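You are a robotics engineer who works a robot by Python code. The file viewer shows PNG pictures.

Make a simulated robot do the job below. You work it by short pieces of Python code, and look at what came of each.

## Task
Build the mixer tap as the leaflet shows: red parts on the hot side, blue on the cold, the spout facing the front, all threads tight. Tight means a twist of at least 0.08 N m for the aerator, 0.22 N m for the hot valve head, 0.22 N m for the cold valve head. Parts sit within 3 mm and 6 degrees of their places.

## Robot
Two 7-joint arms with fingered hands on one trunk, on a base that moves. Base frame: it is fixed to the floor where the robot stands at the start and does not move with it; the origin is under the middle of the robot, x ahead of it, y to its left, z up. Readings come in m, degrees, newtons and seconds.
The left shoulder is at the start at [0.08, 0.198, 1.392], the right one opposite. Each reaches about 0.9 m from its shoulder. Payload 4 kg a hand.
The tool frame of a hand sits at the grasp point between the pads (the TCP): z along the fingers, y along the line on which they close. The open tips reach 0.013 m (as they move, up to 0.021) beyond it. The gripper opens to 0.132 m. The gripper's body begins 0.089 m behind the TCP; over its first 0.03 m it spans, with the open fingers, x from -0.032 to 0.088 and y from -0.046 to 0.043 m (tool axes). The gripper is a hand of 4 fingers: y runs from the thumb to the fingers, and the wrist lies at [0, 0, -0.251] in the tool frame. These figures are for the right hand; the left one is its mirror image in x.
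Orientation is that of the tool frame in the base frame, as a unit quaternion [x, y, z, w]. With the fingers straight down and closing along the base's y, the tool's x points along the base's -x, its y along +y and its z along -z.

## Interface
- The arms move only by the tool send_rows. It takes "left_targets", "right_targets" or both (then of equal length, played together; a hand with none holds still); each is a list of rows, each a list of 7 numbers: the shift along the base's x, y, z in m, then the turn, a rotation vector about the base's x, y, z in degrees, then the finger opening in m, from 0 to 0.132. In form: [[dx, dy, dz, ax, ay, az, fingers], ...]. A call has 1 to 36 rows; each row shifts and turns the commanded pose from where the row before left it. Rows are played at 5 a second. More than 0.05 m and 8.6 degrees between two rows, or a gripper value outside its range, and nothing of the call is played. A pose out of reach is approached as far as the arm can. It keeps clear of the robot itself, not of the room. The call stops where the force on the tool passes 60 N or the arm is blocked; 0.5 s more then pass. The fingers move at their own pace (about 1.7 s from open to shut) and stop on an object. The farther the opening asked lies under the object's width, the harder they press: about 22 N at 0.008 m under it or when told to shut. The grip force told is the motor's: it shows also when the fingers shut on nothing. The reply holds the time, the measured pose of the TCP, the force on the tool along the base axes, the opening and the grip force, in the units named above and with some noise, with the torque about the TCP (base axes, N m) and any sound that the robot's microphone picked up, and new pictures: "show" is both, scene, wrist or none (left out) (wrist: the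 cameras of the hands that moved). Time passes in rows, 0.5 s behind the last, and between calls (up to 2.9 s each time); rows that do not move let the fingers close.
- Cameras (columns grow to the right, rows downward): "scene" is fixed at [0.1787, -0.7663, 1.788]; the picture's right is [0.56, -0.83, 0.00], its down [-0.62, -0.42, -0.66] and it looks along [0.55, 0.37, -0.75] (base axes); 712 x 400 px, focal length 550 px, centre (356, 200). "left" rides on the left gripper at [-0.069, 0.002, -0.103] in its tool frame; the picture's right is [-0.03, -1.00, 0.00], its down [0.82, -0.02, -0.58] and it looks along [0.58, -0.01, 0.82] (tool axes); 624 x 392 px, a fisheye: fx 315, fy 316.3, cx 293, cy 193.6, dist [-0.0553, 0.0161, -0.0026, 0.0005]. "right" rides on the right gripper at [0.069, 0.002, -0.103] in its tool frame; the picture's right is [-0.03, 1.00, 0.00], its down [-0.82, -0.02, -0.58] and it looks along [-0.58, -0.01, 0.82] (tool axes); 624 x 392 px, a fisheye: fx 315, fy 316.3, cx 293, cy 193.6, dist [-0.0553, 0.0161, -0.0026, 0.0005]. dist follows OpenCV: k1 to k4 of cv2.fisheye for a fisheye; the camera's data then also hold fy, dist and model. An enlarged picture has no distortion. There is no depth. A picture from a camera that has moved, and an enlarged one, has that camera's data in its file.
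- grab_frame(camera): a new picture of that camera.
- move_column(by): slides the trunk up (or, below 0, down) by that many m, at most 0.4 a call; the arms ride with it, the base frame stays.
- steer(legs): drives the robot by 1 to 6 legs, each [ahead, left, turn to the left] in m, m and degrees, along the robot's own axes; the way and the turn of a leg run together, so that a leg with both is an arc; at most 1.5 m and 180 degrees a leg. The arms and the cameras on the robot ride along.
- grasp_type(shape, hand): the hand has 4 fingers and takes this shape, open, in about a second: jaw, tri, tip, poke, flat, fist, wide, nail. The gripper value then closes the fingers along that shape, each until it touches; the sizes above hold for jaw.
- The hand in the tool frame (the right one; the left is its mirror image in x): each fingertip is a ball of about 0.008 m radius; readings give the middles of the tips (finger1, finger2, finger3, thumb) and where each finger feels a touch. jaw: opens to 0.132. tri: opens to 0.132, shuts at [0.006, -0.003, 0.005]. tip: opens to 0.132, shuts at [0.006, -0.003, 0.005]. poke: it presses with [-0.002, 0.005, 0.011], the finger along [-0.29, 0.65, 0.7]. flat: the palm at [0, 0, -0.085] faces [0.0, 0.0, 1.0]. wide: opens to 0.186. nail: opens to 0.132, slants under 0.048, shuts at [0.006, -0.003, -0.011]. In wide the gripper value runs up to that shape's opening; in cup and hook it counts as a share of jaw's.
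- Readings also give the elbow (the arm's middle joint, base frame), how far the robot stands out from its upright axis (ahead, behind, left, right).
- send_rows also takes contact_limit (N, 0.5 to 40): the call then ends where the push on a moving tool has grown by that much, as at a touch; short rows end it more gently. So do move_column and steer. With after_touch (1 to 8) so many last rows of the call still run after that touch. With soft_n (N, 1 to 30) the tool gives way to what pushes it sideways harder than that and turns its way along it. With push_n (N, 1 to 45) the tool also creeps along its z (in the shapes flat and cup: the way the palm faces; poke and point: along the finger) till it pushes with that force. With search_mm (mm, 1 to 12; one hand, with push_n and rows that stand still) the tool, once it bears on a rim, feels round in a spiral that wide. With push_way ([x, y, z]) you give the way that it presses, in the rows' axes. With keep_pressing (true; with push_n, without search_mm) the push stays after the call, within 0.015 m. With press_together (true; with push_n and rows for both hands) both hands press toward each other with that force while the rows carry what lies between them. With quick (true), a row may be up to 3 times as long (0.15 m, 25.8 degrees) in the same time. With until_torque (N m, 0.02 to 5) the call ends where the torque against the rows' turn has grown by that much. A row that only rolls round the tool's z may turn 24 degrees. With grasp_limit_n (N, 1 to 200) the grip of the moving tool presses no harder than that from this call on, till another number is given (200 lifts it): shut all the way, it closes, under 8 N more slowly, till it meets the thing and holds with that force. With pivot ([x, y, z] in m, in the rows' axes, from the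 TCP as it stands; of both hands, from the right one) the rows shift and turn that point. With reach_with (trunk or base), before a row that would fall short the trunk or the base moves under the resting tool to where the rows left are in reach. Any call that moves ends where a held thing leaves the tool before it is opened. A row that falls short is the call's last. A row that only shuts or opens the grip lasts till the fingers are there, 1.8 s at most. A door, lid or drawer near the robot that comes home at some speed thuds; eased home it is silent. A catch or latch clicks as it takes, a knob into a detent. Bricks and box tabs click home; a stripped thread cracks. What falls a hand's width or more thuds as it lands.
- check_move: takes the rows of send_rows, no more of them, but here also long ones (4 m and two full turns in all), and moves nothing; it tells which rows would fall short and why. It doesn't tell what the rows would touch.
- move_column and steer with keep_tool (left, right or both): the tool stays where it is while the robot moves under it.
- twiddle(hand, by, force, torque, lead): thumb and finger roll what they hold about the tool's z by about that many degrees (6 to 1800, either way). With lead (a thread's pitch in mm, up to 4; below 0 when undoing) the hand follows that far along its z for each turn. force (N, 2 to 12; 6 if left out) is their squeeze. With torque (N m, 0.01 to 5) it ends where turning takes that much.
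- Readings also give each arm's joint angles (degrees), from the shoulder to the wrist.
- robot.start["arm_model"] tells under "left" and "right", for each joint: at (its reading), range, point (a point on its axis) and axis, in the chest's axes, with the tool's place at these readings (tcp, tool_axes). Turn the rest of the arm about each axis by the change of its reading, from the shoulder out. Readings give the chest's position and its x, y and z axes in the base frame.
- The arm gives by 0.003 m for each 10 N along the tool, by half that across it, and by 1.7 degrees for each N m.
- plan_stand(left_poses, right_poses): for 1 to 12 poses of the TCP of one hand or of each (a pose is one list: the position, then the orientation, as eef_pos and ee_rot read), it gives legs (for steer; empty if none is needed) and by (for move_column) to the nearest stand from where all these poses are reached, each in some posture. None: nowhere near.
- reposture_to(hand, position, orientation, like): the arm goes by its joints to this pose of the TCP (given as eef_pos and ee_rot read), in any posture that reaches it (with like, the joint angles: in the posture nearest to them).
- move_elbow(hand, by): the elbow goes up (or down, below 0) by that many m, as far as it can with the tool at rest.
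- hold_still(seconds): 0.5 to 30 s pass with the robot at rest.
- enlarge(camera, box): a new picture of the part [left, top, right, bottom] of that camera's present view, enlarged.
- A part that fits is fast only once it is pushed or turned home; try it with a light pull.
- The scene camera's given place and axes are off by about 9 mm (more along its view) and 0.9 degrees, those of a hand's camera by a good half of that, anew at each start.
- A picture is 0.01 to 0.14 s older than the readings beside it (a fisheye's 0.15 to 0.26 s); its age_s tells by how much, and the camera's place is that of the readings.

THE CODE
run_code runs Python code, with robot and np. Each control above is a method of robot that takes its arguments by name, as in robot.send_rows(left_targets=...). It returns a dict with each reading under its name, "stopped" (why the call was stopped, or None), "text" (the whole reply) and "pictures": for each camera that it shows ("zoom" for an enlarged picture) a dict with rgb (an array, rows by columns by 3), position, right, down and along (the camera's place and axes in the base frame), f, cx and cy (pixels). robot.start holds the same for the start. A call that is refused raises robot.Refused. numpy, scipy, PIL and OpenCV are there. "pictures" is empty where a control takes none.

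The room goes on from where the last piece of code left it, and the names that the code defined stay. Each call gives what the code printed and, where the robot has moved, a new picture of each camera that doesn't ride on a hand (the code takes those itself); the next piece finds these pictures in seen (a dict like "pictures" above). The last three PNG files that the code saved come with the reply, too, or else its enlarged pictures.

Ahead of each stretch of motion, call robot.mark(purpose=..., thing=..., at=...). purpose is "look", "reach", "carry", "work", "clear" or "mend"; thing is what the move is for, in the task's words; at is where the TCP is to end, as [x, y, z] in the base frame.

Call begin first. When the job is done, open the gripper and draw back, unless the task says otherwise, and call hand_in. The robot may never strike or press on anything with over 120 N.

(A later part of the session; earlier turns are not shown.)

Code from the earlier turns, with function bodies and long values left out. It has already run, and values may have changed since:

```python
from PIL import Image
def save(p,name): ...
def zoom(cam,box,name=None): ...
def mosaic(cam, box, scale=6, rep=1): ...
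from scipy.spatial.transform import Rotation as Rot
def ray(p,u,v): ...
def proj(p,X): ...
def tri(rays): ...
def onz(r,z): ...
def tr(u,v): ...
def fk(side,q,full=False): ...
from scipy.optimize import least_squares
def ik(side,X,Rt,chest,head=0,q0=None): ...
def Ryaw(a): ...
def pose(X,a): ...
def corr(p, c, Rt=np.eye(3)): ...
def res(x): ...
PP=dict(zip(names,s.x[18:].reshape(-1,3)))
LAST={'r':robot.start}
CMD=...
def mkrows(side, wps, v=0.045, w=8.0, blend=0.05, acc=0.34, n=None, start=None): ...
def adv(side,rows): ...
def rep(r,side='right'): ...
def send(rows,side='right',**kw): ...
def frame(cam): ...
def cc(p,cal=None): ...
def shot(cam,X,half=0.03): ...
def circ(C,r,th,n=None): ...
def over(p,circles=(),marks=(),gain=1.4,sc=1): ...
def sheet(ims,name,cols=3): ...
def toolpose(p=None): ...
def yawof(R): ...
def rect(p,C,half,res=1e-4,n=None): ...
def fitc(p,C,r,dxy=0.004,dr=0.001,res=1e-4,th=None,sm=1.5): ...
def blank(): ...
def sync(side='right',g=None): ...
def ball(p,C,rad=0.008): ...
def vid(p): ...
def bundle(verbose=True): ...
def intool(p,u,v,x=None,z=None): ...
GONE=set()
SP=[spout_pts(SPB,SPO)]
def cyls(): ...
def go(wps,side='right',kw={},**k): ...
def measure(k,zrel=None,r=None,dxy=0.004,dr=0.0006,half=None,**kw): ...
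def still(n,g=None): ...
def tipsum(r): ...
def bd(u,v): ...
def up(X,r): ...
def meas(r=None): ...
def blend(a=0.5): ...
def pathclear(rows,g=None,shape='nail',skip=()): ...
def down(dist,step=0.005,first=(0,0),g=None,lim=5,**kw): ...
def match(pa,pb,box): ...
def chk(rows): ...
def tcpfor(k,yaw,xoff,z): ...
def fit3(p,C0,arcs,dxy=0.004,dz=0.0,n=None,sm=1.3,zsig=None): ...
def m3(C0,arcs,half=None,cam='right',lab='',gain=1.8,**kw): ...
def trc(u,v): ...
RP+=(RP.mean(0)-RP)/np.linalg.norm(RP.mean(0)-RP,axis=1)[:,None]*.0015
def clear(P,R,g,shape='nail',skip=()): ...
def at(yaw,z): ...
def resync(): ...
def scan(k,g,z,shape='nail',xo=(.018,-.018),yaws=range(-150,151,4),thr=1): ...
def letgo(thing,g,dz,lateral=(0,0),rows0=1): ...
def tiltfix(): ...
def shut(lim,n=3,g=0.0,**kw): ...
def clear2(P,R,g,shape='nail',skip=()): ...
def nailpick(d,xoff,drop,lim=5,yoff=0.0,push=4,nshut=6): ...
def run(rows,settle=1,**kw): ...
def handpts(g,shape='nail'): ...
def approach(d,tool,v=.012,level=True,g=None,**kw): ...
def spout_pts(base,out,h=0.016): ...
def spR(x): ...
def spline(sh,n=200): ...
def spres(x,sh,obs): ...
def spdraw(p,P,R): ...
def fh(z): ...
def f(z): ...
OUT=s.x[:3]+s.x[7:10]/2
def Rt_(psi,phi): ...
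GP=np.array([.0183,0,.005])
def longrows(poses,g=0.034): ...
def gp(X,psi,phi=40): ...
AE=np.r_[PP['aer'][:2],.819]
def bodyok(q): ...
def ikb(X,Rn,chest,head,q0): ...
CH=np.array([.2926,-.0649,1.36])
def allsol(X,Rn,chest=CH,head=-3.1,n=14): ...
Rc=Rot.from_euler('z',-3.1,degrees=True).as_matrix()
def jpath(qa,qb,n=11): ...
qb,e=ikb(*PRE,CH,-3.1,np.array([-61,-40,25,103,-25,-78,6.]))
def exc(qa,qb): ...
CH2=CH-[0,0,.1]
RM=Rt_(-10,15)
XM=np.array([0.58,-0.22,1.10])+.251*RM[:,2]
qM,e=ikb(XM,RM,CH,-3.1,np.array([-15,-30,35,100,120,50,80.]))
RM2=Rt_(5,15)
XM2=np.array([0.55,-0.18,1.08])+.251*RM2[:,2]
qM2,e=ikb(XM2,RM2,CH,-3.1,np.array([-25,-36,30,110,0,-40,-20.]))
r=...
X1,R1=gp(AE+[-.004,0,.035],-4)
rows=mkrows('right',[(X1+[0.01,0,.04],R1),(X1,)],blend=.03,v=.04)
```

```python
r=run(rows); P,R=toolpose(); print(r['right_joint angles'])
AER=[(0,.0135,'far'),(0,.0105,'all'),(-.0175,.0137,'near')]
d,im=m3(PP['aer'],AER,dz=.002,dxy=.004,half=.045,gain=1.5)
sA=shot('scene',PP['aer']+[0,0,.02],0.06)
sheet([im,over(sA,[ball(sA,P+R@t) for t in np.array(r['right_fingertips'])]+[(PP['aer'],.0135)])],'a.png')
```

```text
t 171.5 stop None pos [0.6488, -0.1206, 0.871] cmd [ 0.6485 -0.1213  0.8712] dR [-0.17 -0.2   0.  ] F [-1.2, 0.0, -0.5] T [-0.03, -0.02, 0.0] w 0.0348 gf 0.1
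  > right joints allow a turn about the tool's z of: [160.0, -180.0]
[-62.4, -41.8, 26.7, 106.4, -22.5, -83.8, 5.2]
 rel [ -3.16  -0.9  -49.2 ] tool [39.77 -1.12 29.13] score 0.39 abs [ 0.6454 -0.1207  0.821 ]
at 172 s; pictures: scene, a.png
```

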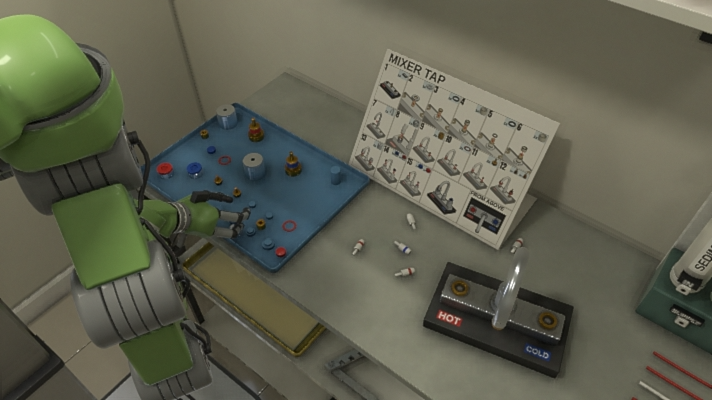

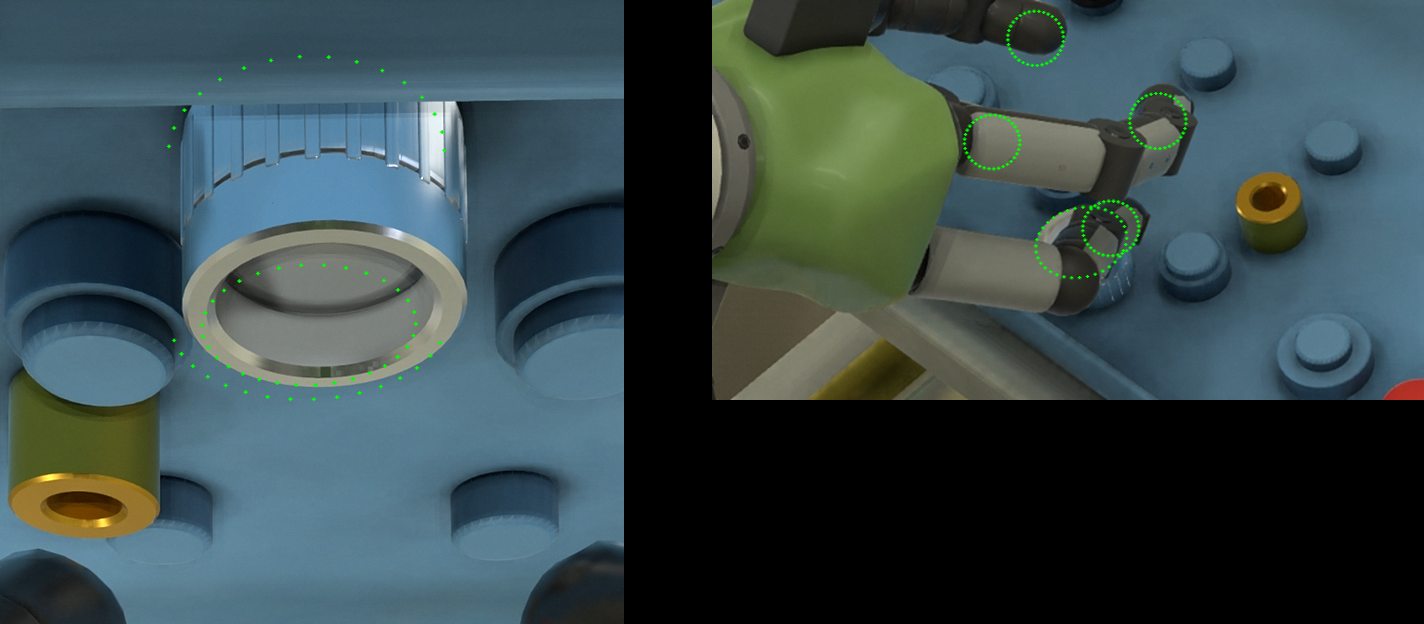

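```python
def fitpts(p,C0,sets,n=None,free_z=True,prior=None):
    # sets: list of (dz, r, [pixels]); residual = pixel distance to the projected circle
    q=cc(p); T=np.linspace(0,2*np.pi,1440)
    def f(z):
        C=np.array(C0)+np.r_[z[:2],z[2] if free_z else 0]; nn=np.array([0,0,1.]) if n is None else np.array(n); r=[]
        for dz,rad,uvs in sets:
            E=proj(q,circ(C+nn*dz,rad,T,nn)); c=E.mean(0)
            for uv in uvs:
                dd=np.linalg.norm(E-uv,axis=1); i=min(dd.argmin(),len(E)-2); t=E[i+1]-E[i]; t/=np.linalg.norm(t); r.append(t[0]*(uv[1]-E[i][1])-t[1]*(uv[0]-E[i][0]))
        return np.r_[r,z/(prior or 1)]
    s=least_squares(f,np.zeros(3),x_scale=1e-3,diff_step=None); return np.array(C0)+np.r_[s.x[:2],s.x[2] if free_z else 0],np.abs(s.fun).max()
pa=shot('right',PP['aer'],.045)
Ca,e=fitpts(pa,PP['aer'],[(-.0006,.0135,[(182,310),(467,300),(322,221),(215,252),(432,248)]),(-.0003,.0133,[(322,386),(230,365),(420,360)])]); print(Ca,e,Ca-P)
for k,uvs in(('p4',[(20,360),(177,355),(100,321),(110,406)]),('p3',[(514,362),(590,316),(590,400)])):
    C,e=fitpts(pa,PP[k]+Ca-PP['aer'],[(0,.0085,uvs)],prior=.003); print(k,C-Ca,PP[k]-PP['aer'],e)
Image.fromarray(over(pa,[(Ca,.0135),(Ca,.0105),(Ca-[0,0,.018],.0137)]+[(PP[k]+Ca-PP['aer'],.0125) for k in('p3','p4')],marks=RP[::1]+Ca-PP['aer'])).save('a.png')
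```

```text
[ 0.6424 -0.1191  0.8216] 1.9416713147056313 [-0.0062  0.0007 -0.0487]
p4 [ 0.0128 -0.0247 -0.0037] [ 0.0204 -0.0249 -0.0093] 2.502522356110021
p3 [ 0.019   0.0284 -0.0046] [ 0.0243  0.0297 -0.0093] 1.779001080410999
at 172 s; pictures: a.png
```

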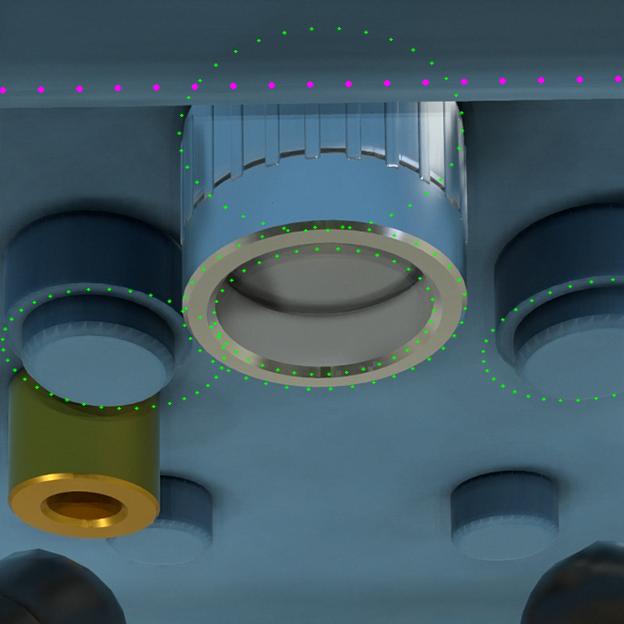

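```python
def moveto(e,Rn=None,g=None,v=.008,via=None,settle=1,**kw):
    c=CMD['right']['p'].copy(); w=([(c+via,)] if via is not None else [])+[(c+e,Rn,g)]
    rows=mkrows('right',w,v=v,blend=.005,acc=.5); rows+=[[0,0,0,0,0,0,rows[-1][6]]]*settle
    r=send(rows,**kw); frame('right')
    if r['stopped']: CMD['right']['p']=meas()
    return r
e=(Ca-P)-[0,0,.005]-CMD['right']['R']@GP; print(e)
r=moveto(e,via=np.r_[e[:2],-.012],contact_limit=4); P,R=toolpose()
pa=shot('right',P+R@GP,.03)
Image.fromarray(over(pa,[(P+R@GP+[0,0,.005],.0135)]+[ball(pa,P+R@t) for t in np.array(r['right_fingertips'])])).save('a.png')
```

```text
[ 0.0017  0.0002 -0.0364]
t 173.7 stop None pos [0.6505, -0.1219, 0.8346] cmd [ 0.6503 -0.1206  0.8345] dR [-0.21 -0.1   0.11] F [0.1, 0.9, -0.2] T [0.01, 0.0, 0.01] w 0.0348 gf 0.0
  > right joints allow a turn about the tool's z of: [160.0, -180.0]
at 174 s; pictures: scene, a.png
```

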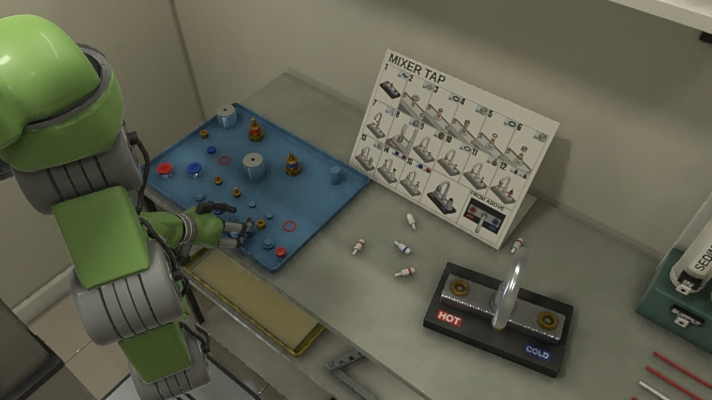

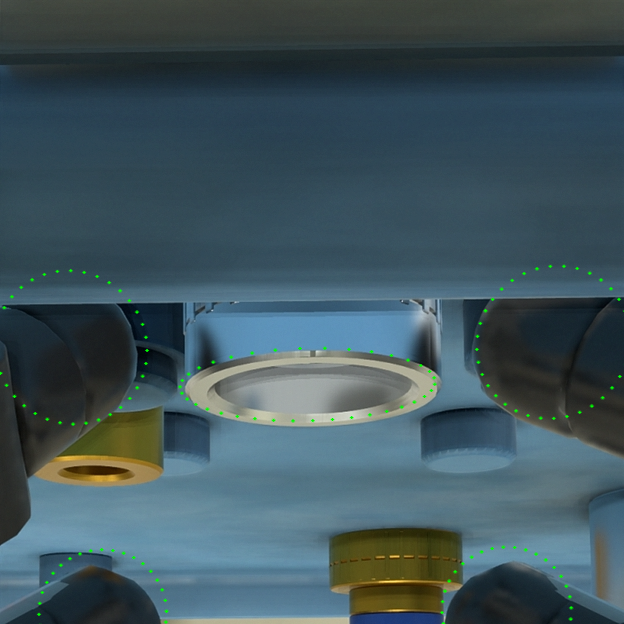

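```python
r=shut(14,n=3,g=0.0215); P,R=toolpose()
pa=shot('right',P+R@GP,.03)
Image.fromarray(over(pa,[(P+R@GP+[0,0,.005],.0135)])).save('a.png')
```

```text
t 175.2 stop None pos [0.6506, -0.1218, 0.8347] cmd [ 0.6503 -0.1206  0.8345] dR [-0.21 -0.1   0.11] F [0.3, -0.3, 0.0] T [-0.01, -0.01, -0.01] w 0.0219 gf 1.1
  > right joints allow a turn about the tool's z of: [160.0, -180.0]
tips [[0.0176, 0.0193, 0.0051], [-0.0176, 0.0141, 0.0036], [-0.0176, -0.0136, 0.004], [0.018, -0.0197, 0.0051]] [('right_touch', [[0.0196, 0.0128, 0.0055], None, None, [0.0184, -0.0138, 0.0056]])]
at 175 s; pictures: scene, a.png
```

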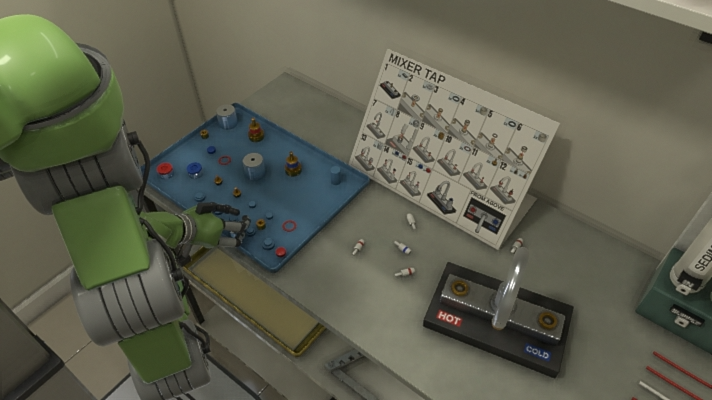

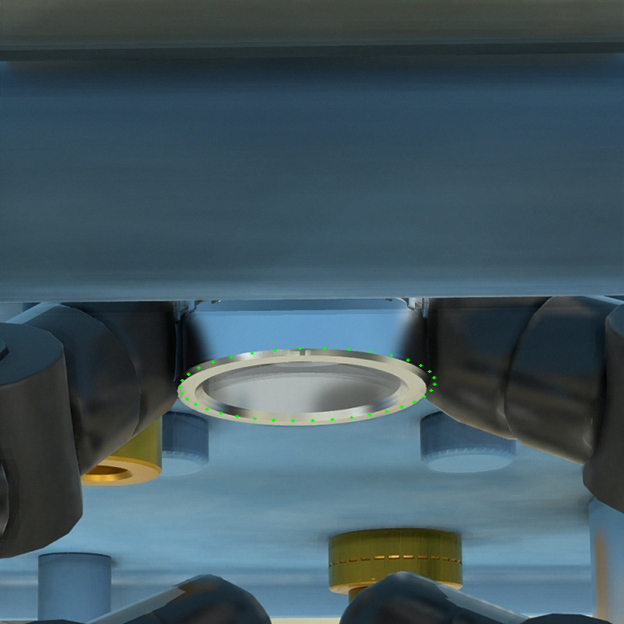

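```python
def spclear(X,Rn,gn,gf,shape='nail'):
    a=handpts(gn,shape);b=handpts(gf,shape); h=np.vstack([a[a[:,0]>0],b[b[:,0]<=0]]); Wp=X+h[:,:3]@Rn.T
    D=np.linalg.norm(Wp[:,None]-SP[0][None],axis=2).min(1)-h[:,3]-.0108; return round(D.min()*1000)
GPN=np.array([.0183,0,-.011])
def gp(X,psi,phi): R=Rt_(psi,phi); return (np.array(X)-R@GPN,R)
print(list(range(-80,71,10)))
for phi in(32,35,38,41):
    print(phi,'shut',[spclear(*gp(OUT-[0,0,.007],a,phi),.02,-.004) for a in range(-80,71,10)],'open',[spclear(*gp(OUT-[0,0,.007],a,phi),.036,.036) for a in range(-80,71,10)])
    print('  tray',[(a,)+clear(*gp(np.r_[PP['aer'][:2],z],a,phi),.034,'nail',('aer',)) for a,z in((-4,.818),(-4,.816))])
print('tip',[spclear(OUT-[0,0,.007]-Rt_(a,40)@GP,Rt_(a,40),.02,-.004,'tip') for a in range(-80,71,10)])
blank()
```

```text
[-80, -70, -60, -50, -40, -30, -20, -10, 0, 10, 20, 30, 40, 50, 60, 70]
32 shut [1, 0, 0, 0, 0, 0, 0, 0, 0, 0, 0, 0, 0, 0, 0, 0] open [9, 11, 11, 11, 11, 11, 11, 11, 11, 11, 11, 11, 11, 11, 11, 11]
  tray [(-4, -0.4, 'rim'), (-4, -2.0, 'rim')]
35 shut [2, 2, 2, 2, 1, 1, 1, 1, 1, 1, 1, 1, 1, 1, 1, 2] open [6, 11, 11, 11, 11, 11, 11, 11, 11, 11, 11, 11, 11, 11, 11, 11]
  tray [(-4, 0.9, 'rim'), (-4, -0.7, 'rim')]
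38 shut [1, 4, 3, 3, 3, 3, 3, 3, 3, 3, 3, 3, 3, 3, 3, 3] open [3, 9, 11, 11, 11, 11, 11, 11, 11, 11, 11, 11, 11, 11, 11, 11]
  tray [(-4, 2.1, 'p4'), (-4, 0.6, 'rim')]
41 shut [-1, 3, 4, 4, 4, 4, 4, 4, 4, 4, 4, 4, 4, 4, 4, 4] open [1, 6, 11, 11, 11, 11, 11, 11, 11, 11, 11, 11, 11, 11, 11, 11]
  tray [(-4, 2.1, 'p4'), (-4, 1.6, 'p4')]
tip [-6, -7, -7, -7, -6, -5, -4, -4, -3, -2, -3, -4, -4, -5, -6, -7]
at 175 s; pictures: z.png
```

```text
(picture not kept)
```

```python
robot.mark(purpose='mend',thing='aerator (step 8), grip in the nail shape',at=[float(x) for x in gp(AE,-4,40)[0]])
Ca2,e=fitpts(pa,P+R@GP+[0,0,.005],[(-.0006,.0135,[(178,389),(427,389),(300,349),(230,356),(380,357)]),(-.0003,.0133,[(300,426),(230,418),(380,417)])],prior=.01); print((Ca2-P-R@GP)*1000,e)
rel=Ca2-P; c0=CMD['right']['p'].copy()
r=send(still(1,0.036)+[[0,0,.008,0,0,0,.036],[0,0,.012,0,0,0,.036]])
r=robot.grasp_type(shape='nail',hand='right'); LAST['r']=r; CMD['right']['g']=0.132; print(r['right_gripper_width'])
tgt=c0+rel-[0,0,.005]-CMD['right']['R']@GPN
e=tgt-CMD['right']['p']; print(e)
r=send([[float(e[0])/2,float(e[1])/2,0,0,0,0,0.034]]*2+still(1,0.034)); frame('right'); tipsum(r); P,R=toolpose()
pa=shot('right',P+R@GPN+[0,0,-.01],.035); Cx=P+R@GPN+[0,0,e[2]+.005]
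Image.fromarray(over(pa,[(Cx,.0135)]+[ball(pa,P+R@t) for t in np.array(r['right_fingertips'])])).save('a.png')
```

```text
[ 0.9306 -0.491   5.4619] 2.217394756438321
t 177.1 stop None pos [0.6499, -0.122, 0.8558] cmd [ 0.6503 -0.1206  0.8545] dR [-0.1   0.05  0.16] F [-0.1, -0.8, 0.1] T [0.0, 0.0, 0.01] w 0.0348 gf 0.1
  > right joints allow a turn about the tool's z of: [160.0, -180.0]
0.1228
[ 0.0132 -0.0014 -0.0298]
t 179.2 stop None pos [0.6625, -0.123, 0.8554] cmd [ 0.6635 -0.1219  0.8545] dR [-0.11 -0.05  0.16] F [0.6, -0.6, -0.1] T [0.01, -0.02, 0.02] w 0.0785 gf 0.2
  > right joints allow a turn about the tool's z of: [170.0, -170.0]
tips [[0.0175, 0.0405, 0.0019], [-0.0177, 0.04, 0.0009], [-0.0178, -0.0414, 0.0019], [0.0187, -0.0493, 0.0049]] []
at 180 s; pictures: scene, a.png
```

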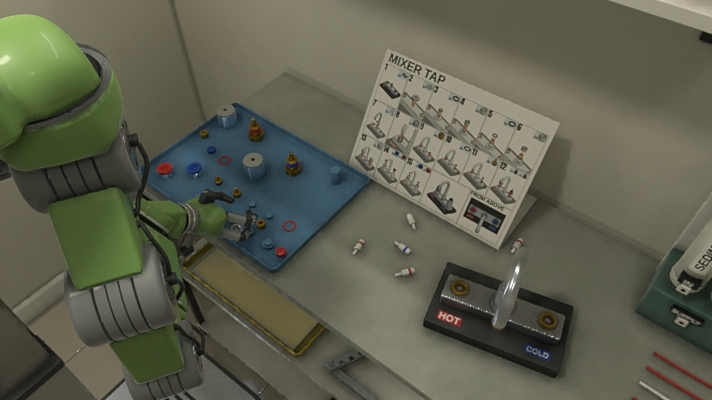

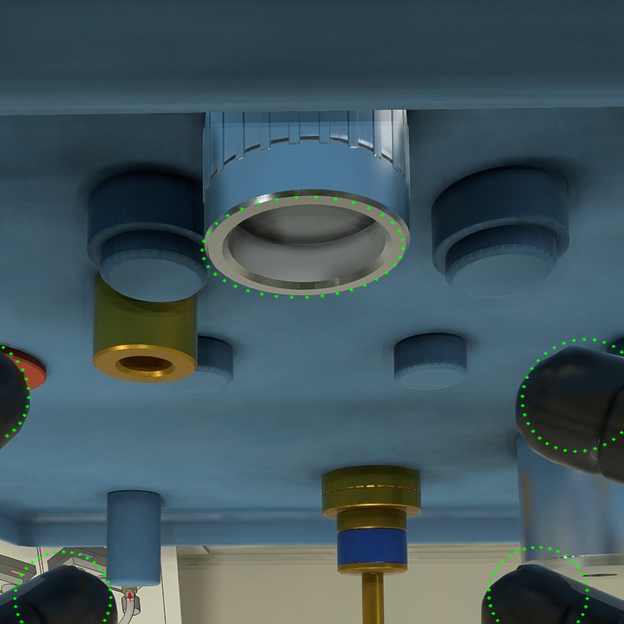

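```python
Ca3,e_=fitpts(pa,Cx,[(-.0006,.0135,[(204,243),(409,240),(305,190),(240,203),(372,202)]),(-.0003,.0133,[(307,295),(240,280),(375,278)])],prior=.004); print((Ca3-Cx)*1000,e_)
e=(Ca3*.6+Cx*.4-P)-[0,0,.0052]-CMD['right']['R']@GPN; print(e)
r=send(still(1,0.034)); print(r['right_gripper_width'])
robot.mark(purpose='reach',thing='aerator (step 8)',at=[float(x) for x in CMD['right']['p']+e])
r=moveto(e,via=np.r_[e[:2],-.008],contact_limit=4,settle=0)
if not r['stopped']: r=shut(10,n=3)
P,R=toolpose(); pa=shot('right',P+R@GPN,.03)
Image.fromarray(over(pa,[(P+R@GPN+[0,0,.005],.0135)])).save('a.png')
```

```text
[-1.0635  0.5425  0.3379] 2.7077289625964376
[-0.0006  0.0003 -0.0299]
t 180.2 stop None pos [0.6625, -0.1229, 0.8554] cmd [ 0.6635 -0.1219  0.8545] dR [-0.06 -0.05  0.06] F [-0.3, -1.0, 0.5] T [0.0, 0.0, -0.02] w 0.0346 gf 0.1
  > right joints allow a turn about the tool's z of: [170.0, -170.0]
0.0346
t 182.0 stop None pos [0.6635, -0.1224, 0.8251] cmd [ 0.6629 -0.1216  0.8246] dR [-0.11 -0.05  0.16] F [0.1, 0.7, 0.7] T [0.03, -0.03, -0.02] w 0.0346 gf 0.0
  > right joints allow a turn about the tool's z of: [160.0, -180.0]
t 183.5 stop None pos [0.6633, -0.1223, 0.8251] cmd [ 0.6629 -0.1216  0.8246] dR [-0.06 -0.05  0.06] F [-0.8, -1.0, 0.3] T [0.01, 0.0, -0.03] w 0.0136 gf 0.1
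  > right joints allow a turn about the tool's z of: [160.0, -180.0]
tips [[0.0185, 0.0204, -0.0112], [-0.0182, 0.0071, -0.0092], [-0.018, -0.0065, -0.0098], [0.0183, -0.0229, -0.0108]] []
at 184 s; pictures: scene, a.png
```

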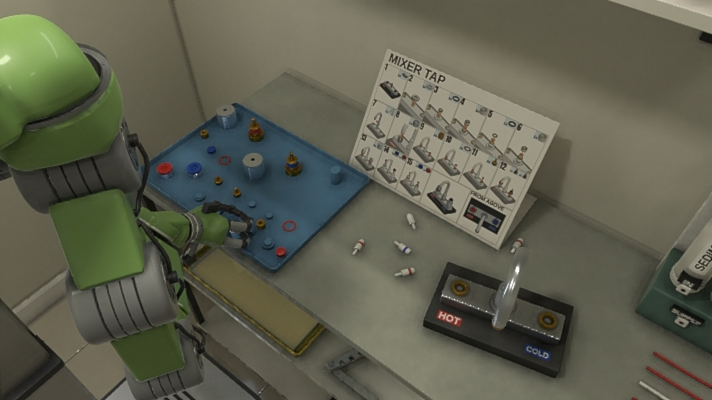

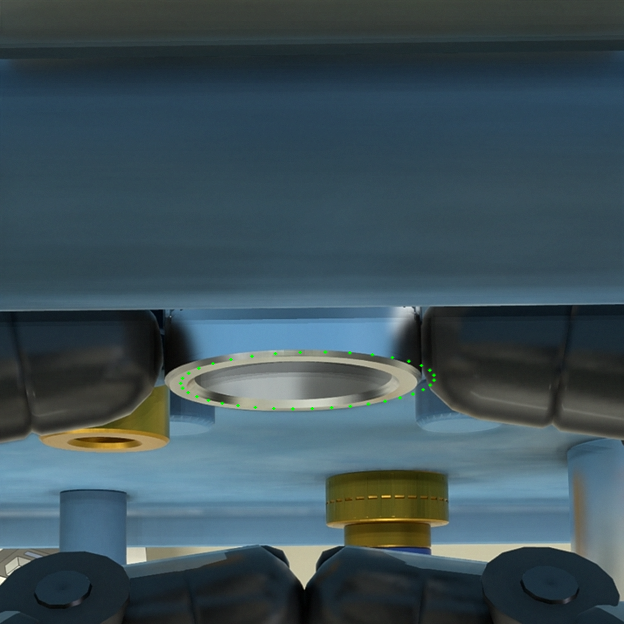

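```python
r=send(still(3,0.0)); tipsum(r); frame('right'); GONE.add('aer')
PS0=-65; c=CMD['right']['p'].copy(); u=np.array([np.cos(np.radians(PS0)),np.sin(np.radians(PS0)),0])
STUB=OUT-[0,0,.005]
B0=STUB-[0,0,.046]; B1=STUB-[0,0,.005+.010]
rows=mkrows('right',[(c+[0,0,.05],Rt_(-4,40)),gp((.71,-.38,.91),-22,40),gp((.67,-.57,.94),-50,40),gp(B0-u*.05,PS0,40),gp(B0,PS0,40),gp(B1,PS0,40)],blend=.04,v=.04)
P_=c.copy();R_=CMD['right']['R'].copy();o=[]
for w in rows:
    P_=P_+w[:3];R_=Rot.from_rotvec(np.radians(w[3:6])).as_matrix()@R_; o.append(spclear(P_,R_,.02,-.004))
print(o); sw=[[0,0,0,0,0,0,0]]
print(len(rows),robot.check_move(right_targets=rows)['text'].split('\n')[0])
print(robot.check_move(right_targets=longrows([(c+[0,0,.05],Rt_(-4,40)),gp((.71,-.38,.91),-22,40),gp((.67,-.57,.94),-50,40),gp(B1,PS0,40)]+[gp(B1,a,40) for a in range(-55,66,10)]))['text'].split('\n')[0]); blank()
```

```text
t 184.4 stop None pos [0.6633, -0.1223, 0.8251] cmd [ 0.6629 -0.1216  0.8246] dR [-0.11 -0.05  0.16] F [0.2, -0.4, -0.9] T [0.0, 0.0, 0.01] w 0.0095 gf 9.7
  > right joints allow a turn about the tool's z of: [160.0, -180.0]
tips [[0.0181, 0.019, -0.0105], [-0.0182, 0.0057, -0.0106], [-0.018, -0.0053, -0.01], [0.0178, -0.0183, -0.0111]] [('right_touch', [[0.0188, 0.0133, -0.011], None, None, [0.0181, -0.0124, -0.0099]])]
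[520, 513, 481, 445, 409, 372, 336, 300, 265, 234, 206, 172, 139, 108, 76, 47, 25, 11, 7, 5]
20 right hand would fall short: row 9, 10, 11, 12, 13, 14, 15, 16, 17, 18, 19 (row 9: the arm would meet the robot's body; short by 0.019 m and 1.0 degrees; another posture of the arm reaches the last pose; with reach_with the robot looks for a place from which the rows are in reach)
right hand would fall short: row 2, 3, 4, 5, 6, 7, 8, 9, 10, 11, 12, 13, 14, 15, 16, 17 (row 2: the arm would meet the robot's body; short by 0.027 m and 2.0 degrees; no clear posture reaches the last pose from here; it does with the base 0.0 m ahead and -0.1 to the left; it does with the tool turned by [-8.0, -17.0, -23.0] degrees about the base axes; with reach_with the robot looks for a place from which the rows are in reach)
at 184 s; pictures: scene, z.png
```

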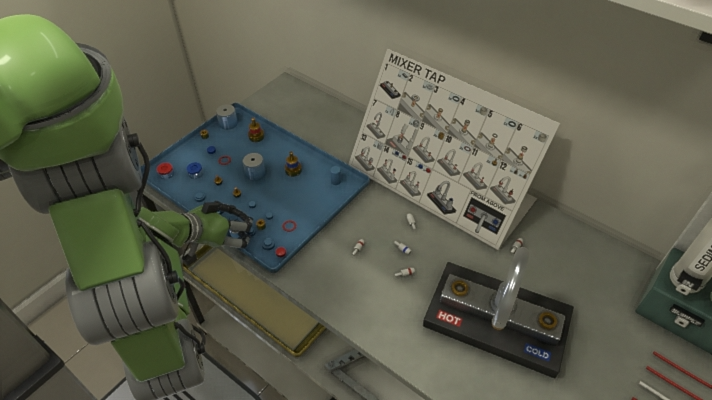

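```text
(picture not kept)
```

```python
def trial(wps):
    rows=mkrows('right',wps,blend=.05,v=.04)
    P_=c.copy();R_=CMD['right']['R'].copy();o=[];o2=[]
    for w in rows:
        P_=P_+w[:3];R_=Rot.from_rotvec(np.radians(w[3:6])).as_matrix()@R_; o.append(spclear(P_,R_,.02,-.004)); o2.append(clear(P_,R_,.02,'nail',('spoutarch',)))
    print(o[-9:],min(o2[2:])); print(len(rows),robot.check_move(right_targets=rows)['text'].split('\n')[0][:150]); return rows
WP=[(c+[0.005,0,.06],Rt_(-4,40)),gp((.80,-.30,.895),-12,40),gp((.745,-.53,.92),-35,40),gp(B0+[0,.05,-.012],-58,40),gp(B0-[0,0,.005],PS0,40),gp(B1,PS0,40)]
rows=trial(WP)
print(robot.check_move(right_targets=longrows(WP+[gp(B1,a,40) for a in range(-55,66,10)]))['text'].split('\n')[0]); blank()
```

```text
[132, 105, 88, 61, 38, 20, 14, 8, 5] (50.5, 'seat1')
22 every row is in reach
right hand would fall short: row 18, 19 (row 18: the arm is stretched; short by 0.001 m and 4.0 degrees; no clear posture reaches the last pose from here; it does with the base 0.0 m ahead and -0.1 to the left; it does with the tool turned by [-8.0, -17.0, -23.0] degrees about the base axes; with reach_with the robot looks for a place from which the rows are in reach)
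at 184 s; pictures: scene, z.png
```

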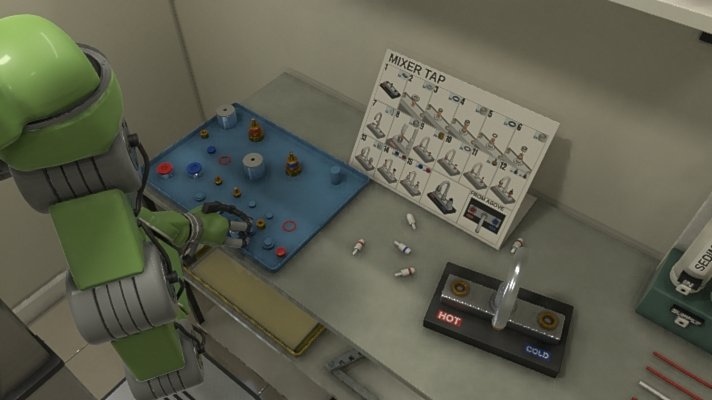

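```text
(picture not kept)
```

```python
robot.mark(purpose='carry',thing='aerator (step 8)',at=[float(x) for x in gp(STUB-[0,0,.005],PS0,40)[0]])
rows=mkrows('right',WP[:4]+[gp(B0,PS0,40)],blend=.05,v=.04)
r=run(rows,settle=2); tipsum(r); P,R=toolpose(); print(r['right_joint angles'])
G=P+R@GPN
pa=shot('right',G+[0,0,.02],.04); sA=shot('scene',G+[0,0,.025],.05)
cs=[(G+[0,0,.0052],.0135),(G-[0,0,.0128],.0137),(OUT,.0108),(STUB,.0104)]
sheet([over(pa,cs),over(sA,cs)],'a.png')
```

```text
t 189.7 stop None pos [0.6593, -0.7335, 0.9513] cmd [ 0.6613 -0.7327  0.9517] dR [0.19 0.09 0.04] F [0.1, -0.8, -0.6] T [0.01, -0.01, 0.04] w 0.009 gf 9.6
  > right joints allow a turn about the tool's z of: [230.0, -110.0]
tips [[0.0181, 0.018, -0.0109], [-0.0182, 0.0057, -0.0106], [-0.018, -0.0053, -0.01], [0.0178, -0.0183, -0.0111]] [('right_touch', [[0.0186, 0.0125, -0.0115], None, None, [0.0184, -0.0132, -0.0101]])]
[50.4, -13.5, 37.9, 83.1, 8.8, -69.0, -58.2]
at 190 s; pictures: scene, a.png
```

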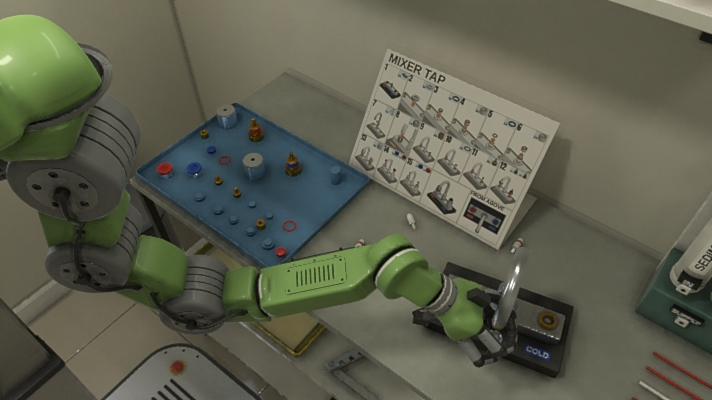

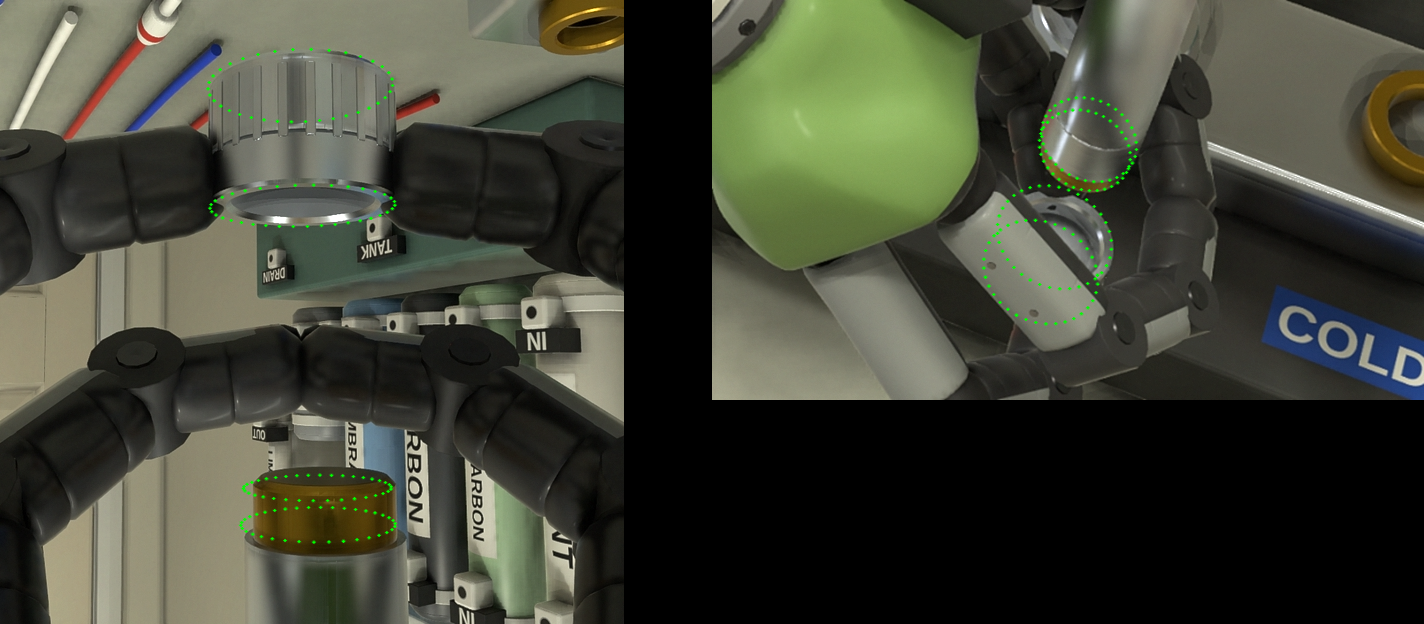

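```python
pa=shot('right',G,.019); pb=shot('right',STUB+[0,0,.002],.018); sA=shot('scene',G+[0,0,.025],.025)
sheet([over(pa),over(pb),over(sA,gain=1.7)],'a.png',cols=2)
```

```text
at 190 s; pictures: a.png
```

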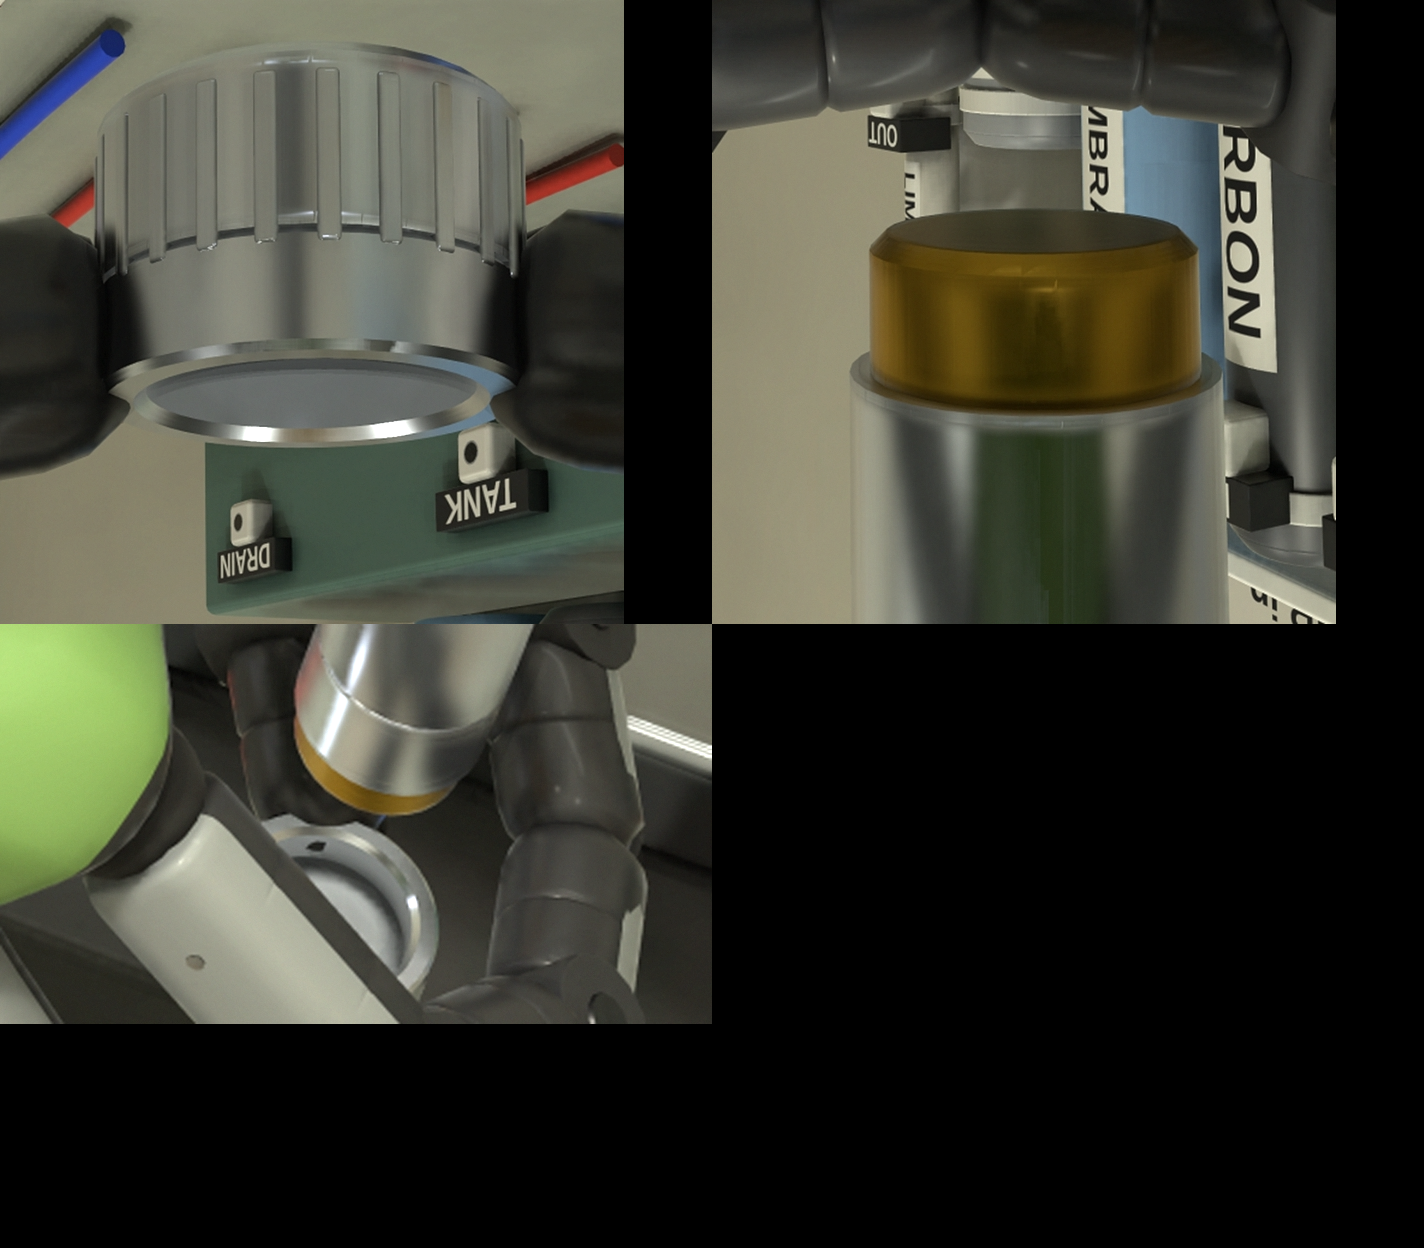

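```python
T=np.linspace(0,2*np.pi,1440)
def cres(q,C,rad,uvs,nn=None):
    E=proj(q,circ(C,rad,T,nn)); r=[]
    for uv in uvs:
        dd=np.linalg.norm(E-uv,axis=1); i=min(dd.argmin(),len(E)-2); t=E[i+1]-E[i]; t/=np.linalg.norm(t); r.append(t[0]*(uv[1]-E[i][1])-t[1]*(uv[0]-E[i][0]))
    return np.array(r)
qa,qb_,qs=cc(pa),cc(pb),cc(sA)
z0=np.r_[G+[0,0,.0052],OUT,0,0,0,0,0,.0135,.0108,.0097,.008,.0113,.0104]
def f(z):
    A_,O_,off=z[:3],z[3:6],z[6:9]; n=np.r_[z[9:11],1.]; ra,rc,rs,L,ri,rb=z[11:]
    r=[cres(qa,A_,ra-.0005,[(310,350),(200,358),(420,355),(310,448),(200,440),(430,432)],n)/1.5,cres(qa,A_-n*.0006,ra,[(310,339),(170,353),(450,350)],n)/1.5,
       cres(qa,A_,ri,[(135,402),(492,393),(310,358),(310,442)],n)/1.5,cres(qa,A_-n*.0009,rb,[(147,400),(478,393),(310,428)],n)/1.5,cres(qa,A_-n*.018,ra,[(310,42),(200,53),(430,55)],n)/5,
       cres(qb_,O_-[0,0,L],rs-.001,[(174,233),(471,230),(323,209),(323,253)])/1.5,cres(qb_,O_-[0,0,L-.0012],rs,[(157,255),(486,252)])/1.5,cres(qb_,O_,rc,[(138,372),(510,370),(323,418)])/1.5,
       cres(qs,O_+off-[0,0,L-.0012],rs,[(296,111),(315,156),(350,181),(390,190),(425,184)])/1.5,cres(qs,O_+off,rc,[(297,76),(310,121),(345,156),(395,171),(440,164)])/1.5,
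       cres(qs,A_+off-n*.0003,ra,[(385,211),(415,241),(435,281),(438,311),(428,351),(290,200)],n)/1.5,off/.002,[(ra-.0135)/.00015,(rc-.0109)/.00015],(A_-z0[:3])/.001]
    return np.concatenate(r)
s=least_squares(f,z0,x_scale=np.r_[[1e-3]*9,.02,.02,[1e-3]*6],loss='soft_l1'); z=s.x; sd=np.sqrt(np.diag(np.linalg.inv(s.jac.T@s.jac)))
print(s.cost,'A-G',(z[:3]-G)*1000,'O-A',(z[3:6]-z[:3])*1000,'off',z[6:9]*1000,'tilt',np.degrees(z[9:11]),np.degrees(sd[9:11]),'dims',z[11:]*1000,sd[:6]*1000); print(s.fun.round(1))
blank()
```

```text
19.113840459700377 A-G [-0.1543  0.6187  5.0813] O-A [ 1.3739  2.1834 46.5523] off [-0.0273 -1.7779 -1.1482] tilt [-0.5461  0.5402] [0.3502 0.2856] dims [13.1993 11.0625  9.8837  8.1559 11.2995 10.826 ] [0.3197 0.6237 0.1668 0.3856 0.7292 0.2053]
[ 0.3  1.8  0.6  1.1  0.  -2.2 -1.   0.5 -1.6 -0.4  0.6 -0.6 -0.1  0.4 -0.4 -0.1 -0.8  0.1 -0.7  0.2 -1.4  0.8  0.8 -0.4  0.3 -0.3 -0.1 -0.2 -1.6  0.5  0.2
 -0.3 -0.4 -2.2  0.4  1.8  0.5 -0.8  2.5  0.8 -0.3 -1.2 -0.4 -3.7 -0.  -0.9 -0.6 -2.   1.1 -0.2  0.6 -0.1]
at 190 s; pictures: z.png
```

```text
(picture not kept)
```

```python
AH=R.T@(z[:3]-P); print('aerator top in tool',AH); LS=.00815
e=z[3:6]-z[:3]-[0,0,LS+.003]
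r=moveto(e,via=np.r_[e[:2],.008],v=.01,contact_limit=4); P,R=toolpose()
At=P+R@AH; pa=shot('right',At+[0,0,.002],.022); sA=shot('scene',At,.025)
cs=[(At,.013),(At+[0,0,.003],.0089),(At+[0,0,.003+LS],.011)]
sheet([over(pa,cs),over(sA,gain=1.7)],'a.png',cols=2)
```

```text
aerator top in tool [ 0.0148  0.0001 -0.0148]
t 191.5 stop None pos [0.6633, -0.7322, 0.9876] cmd [ 0.6619 -0.7309  0.9872] dR [0.19 0.09 0.04] F [0.1, -0.7, 0.3] T [-0.01, 0.0, 0.02] w 0.009 gf 10.7
  > right joints allow a turn about the tool's z of: [230.0, -110.0]
at 192 s; pictures: scene, a.png
```

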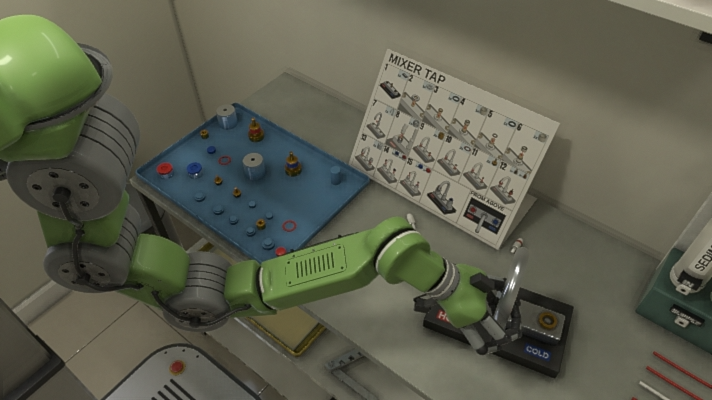

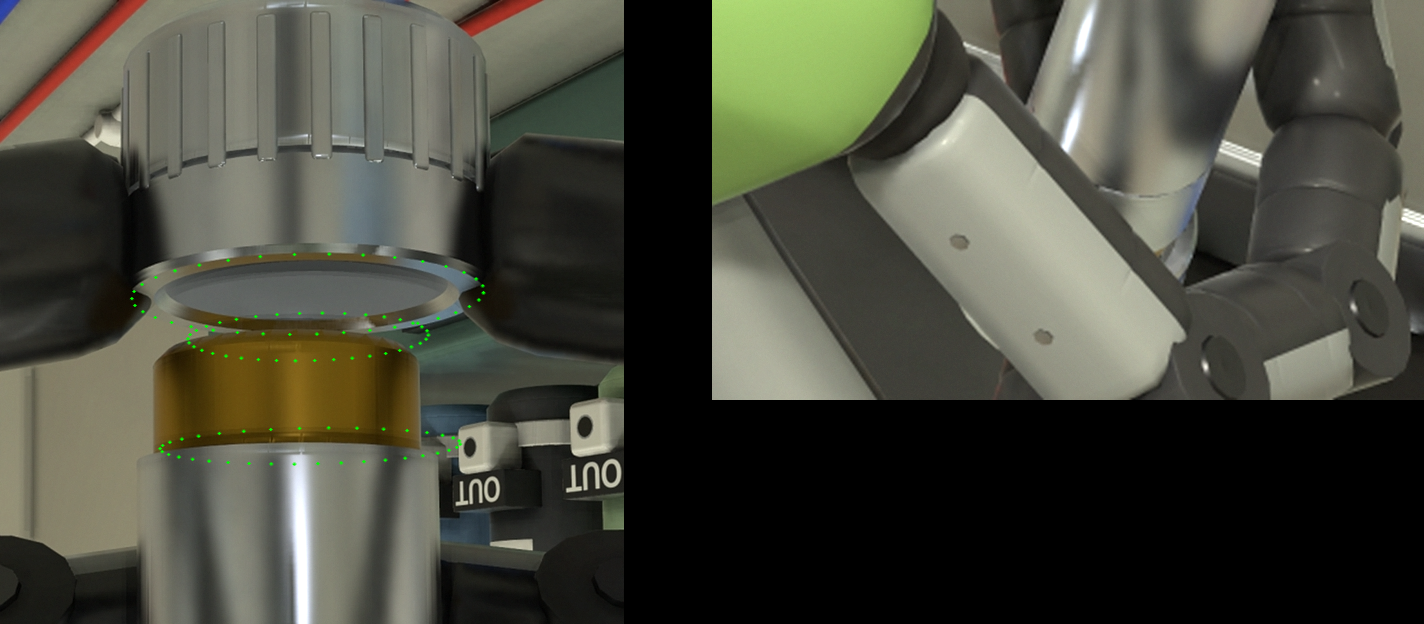

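```python
robot.mark(purpose='work',thing='aerator (step 8), screw on',at=[float(x) for x in gp(STUB,45,40)[0]])
e=-0.0016*R[:,1]
r=send([[float(e[0]),float(e[1]),0,0,0,0,0.0]]+still(1))
z0=meas()[2]
r=send(still(8),push_n=3,push_way=[0,0,1]); frame('right'); tipsum(r); P,R=toolpose(); print(meas()[2]-z0); CMD['right']['p'][2]=meas()[2]
At=P+R@AH; pa=shot('right',At+[0,0,.002],.022)
Image.fromarray(over(pa,[(At,.013)])).save('a.png')
```

```text
t 192.2 stop None pos [0.6615, -0.7319, 0.9878] cmd [ 0.6604 -0.7316  0.9872] dR [0.19 0.09 0.04] F [-0.9, -0.4, -0.5] T [0.01, 0.01, -0.02] w 0.009 gf 9.7
  > right joints allow a turn about the tool's z of: [230.0, -110.0]
t 194.0 stop None pos [0.6613, -0.7321, 0.9932] cmd [ 0.6604 -0.7316  0.9872] dR [ 0.13 -0.11  0.22] F [-1.3, -0.5, -4.0] T [-0.09, 0.0, 0.05] w 0.0084 gf 10.3
  > right joints allow a turn about the tool's z of: [230.0, -110.0]
tips [[0.0171, 0.0191, -0.0106], [-0.0182, 0.0057, -0.0106], [-0.018, -0.0053, -0.01], [0.0178, -0.0183, -0.0111]] [('right_touch', [[0.0195, 0.0147, -0.01], None, None, [0.0176, -0.012, -0.0107]])]
0.005242407802337867
at 194 s; pictures: scene, a.png
```

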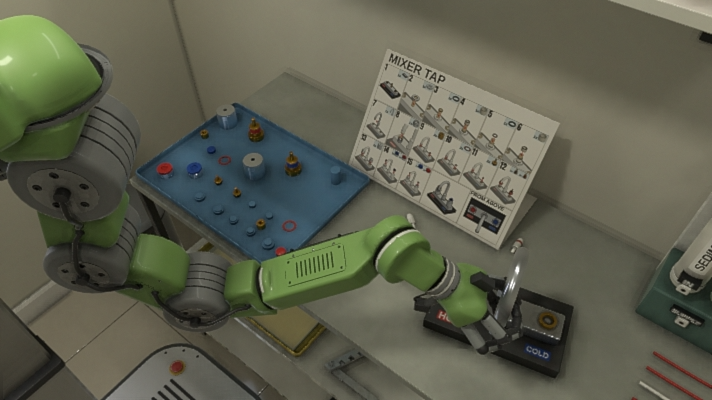

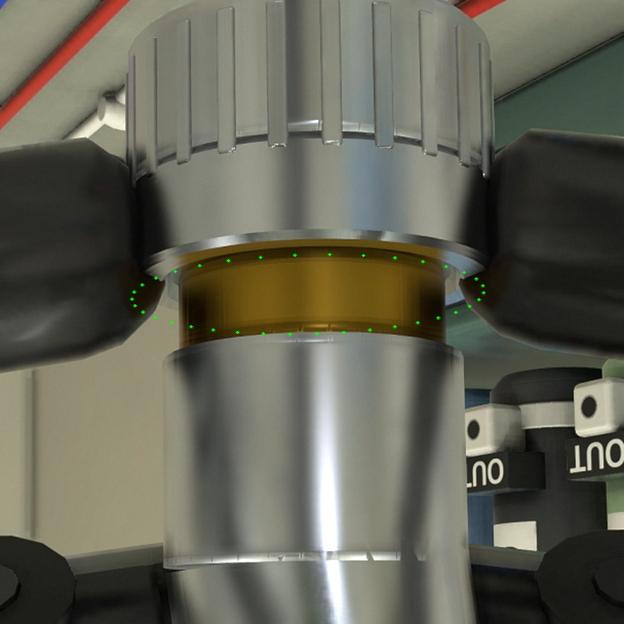

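```python
PSI=[-65.]
def psi_now(): R=toolpose()[1]; return np.degrees(np.arctan2(R[1,2],R[0,2]))
def swing(to,g,step=7.0,pv=None,tail=1,**kw):
    a=to-PSI[0]; N=1
    while True:
        k=np.arange(1,N+1); st=np.minimum(1,np.minimum(k,N+1-k)*.4)
        if st.sum()*step>=abs(a): break
        N+=1
    rows=[[0,0,0,0,0,float(x),g] for x in st/st.sum()*a]+[[0,0,0,0,0,0,g]]*tail
    pv=CMD['right']['R']@AH if pv is None else pv; C=CMD['right']['p']+pv
    r=robot.send_rows(right_targets=rows,pivot=[float(x) for x in pv],**kw); adv('right',rows); CMD['right']['p']=C-CMD['right']['R']@AH; PSI[0]=to
    LAST['r']=r; frame('right')
    if r['stopped'] or 'out of reach' in r['text']: PSI[0]=psi_now(); CMD['right']['R']=Rt_(PSI[0],40); CMD['right']['p']=meas()
    rep(r); return r
def aerpic(name=None):
    P,R=toolpose(); At=P+R@AH; pa=shot('right',At+[0,0,.002],.022); im=over(pa,[(At,.013)])[40:520]
    if name: Image.fromarray(im).save(name)
    return im
AH=np.array([.0150,0.0002,-.0146])
r=swing(45,0.0,step=6,push_n=3,push_way=[0,0,1],until_torque=0.14,tail=2); tipsum(r); print(psi_now()); aerpic('a.png')
```

```text
t 198.7 stop None pos [0.6672, -0.7004, 0.9952] cmd [ 0.6667 -0.6981  0.9928] dR [-0.06  0.06 -0.13] F [-1.3, -2.7, -2.2] T [0.02, -0.03, 0.01] w 0.0086 gf 9.5
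  > right joints allow a turn about the tool's z of: [330.0, -30.0]
tips [[0.0184, 0.0183, -0.0117], [-0.0182, 0.0057, -0.0106], [-0.018, -0.0053, -0.01], [0.0193, -0.018, -0.0106]] [('right_touch', [[0.019, 0.0128, -0.0115], None, None, [0.0182, -0.0123, -0.0107]])]
44.9361041376536
at 199 s; pictures: scene, a.png
```

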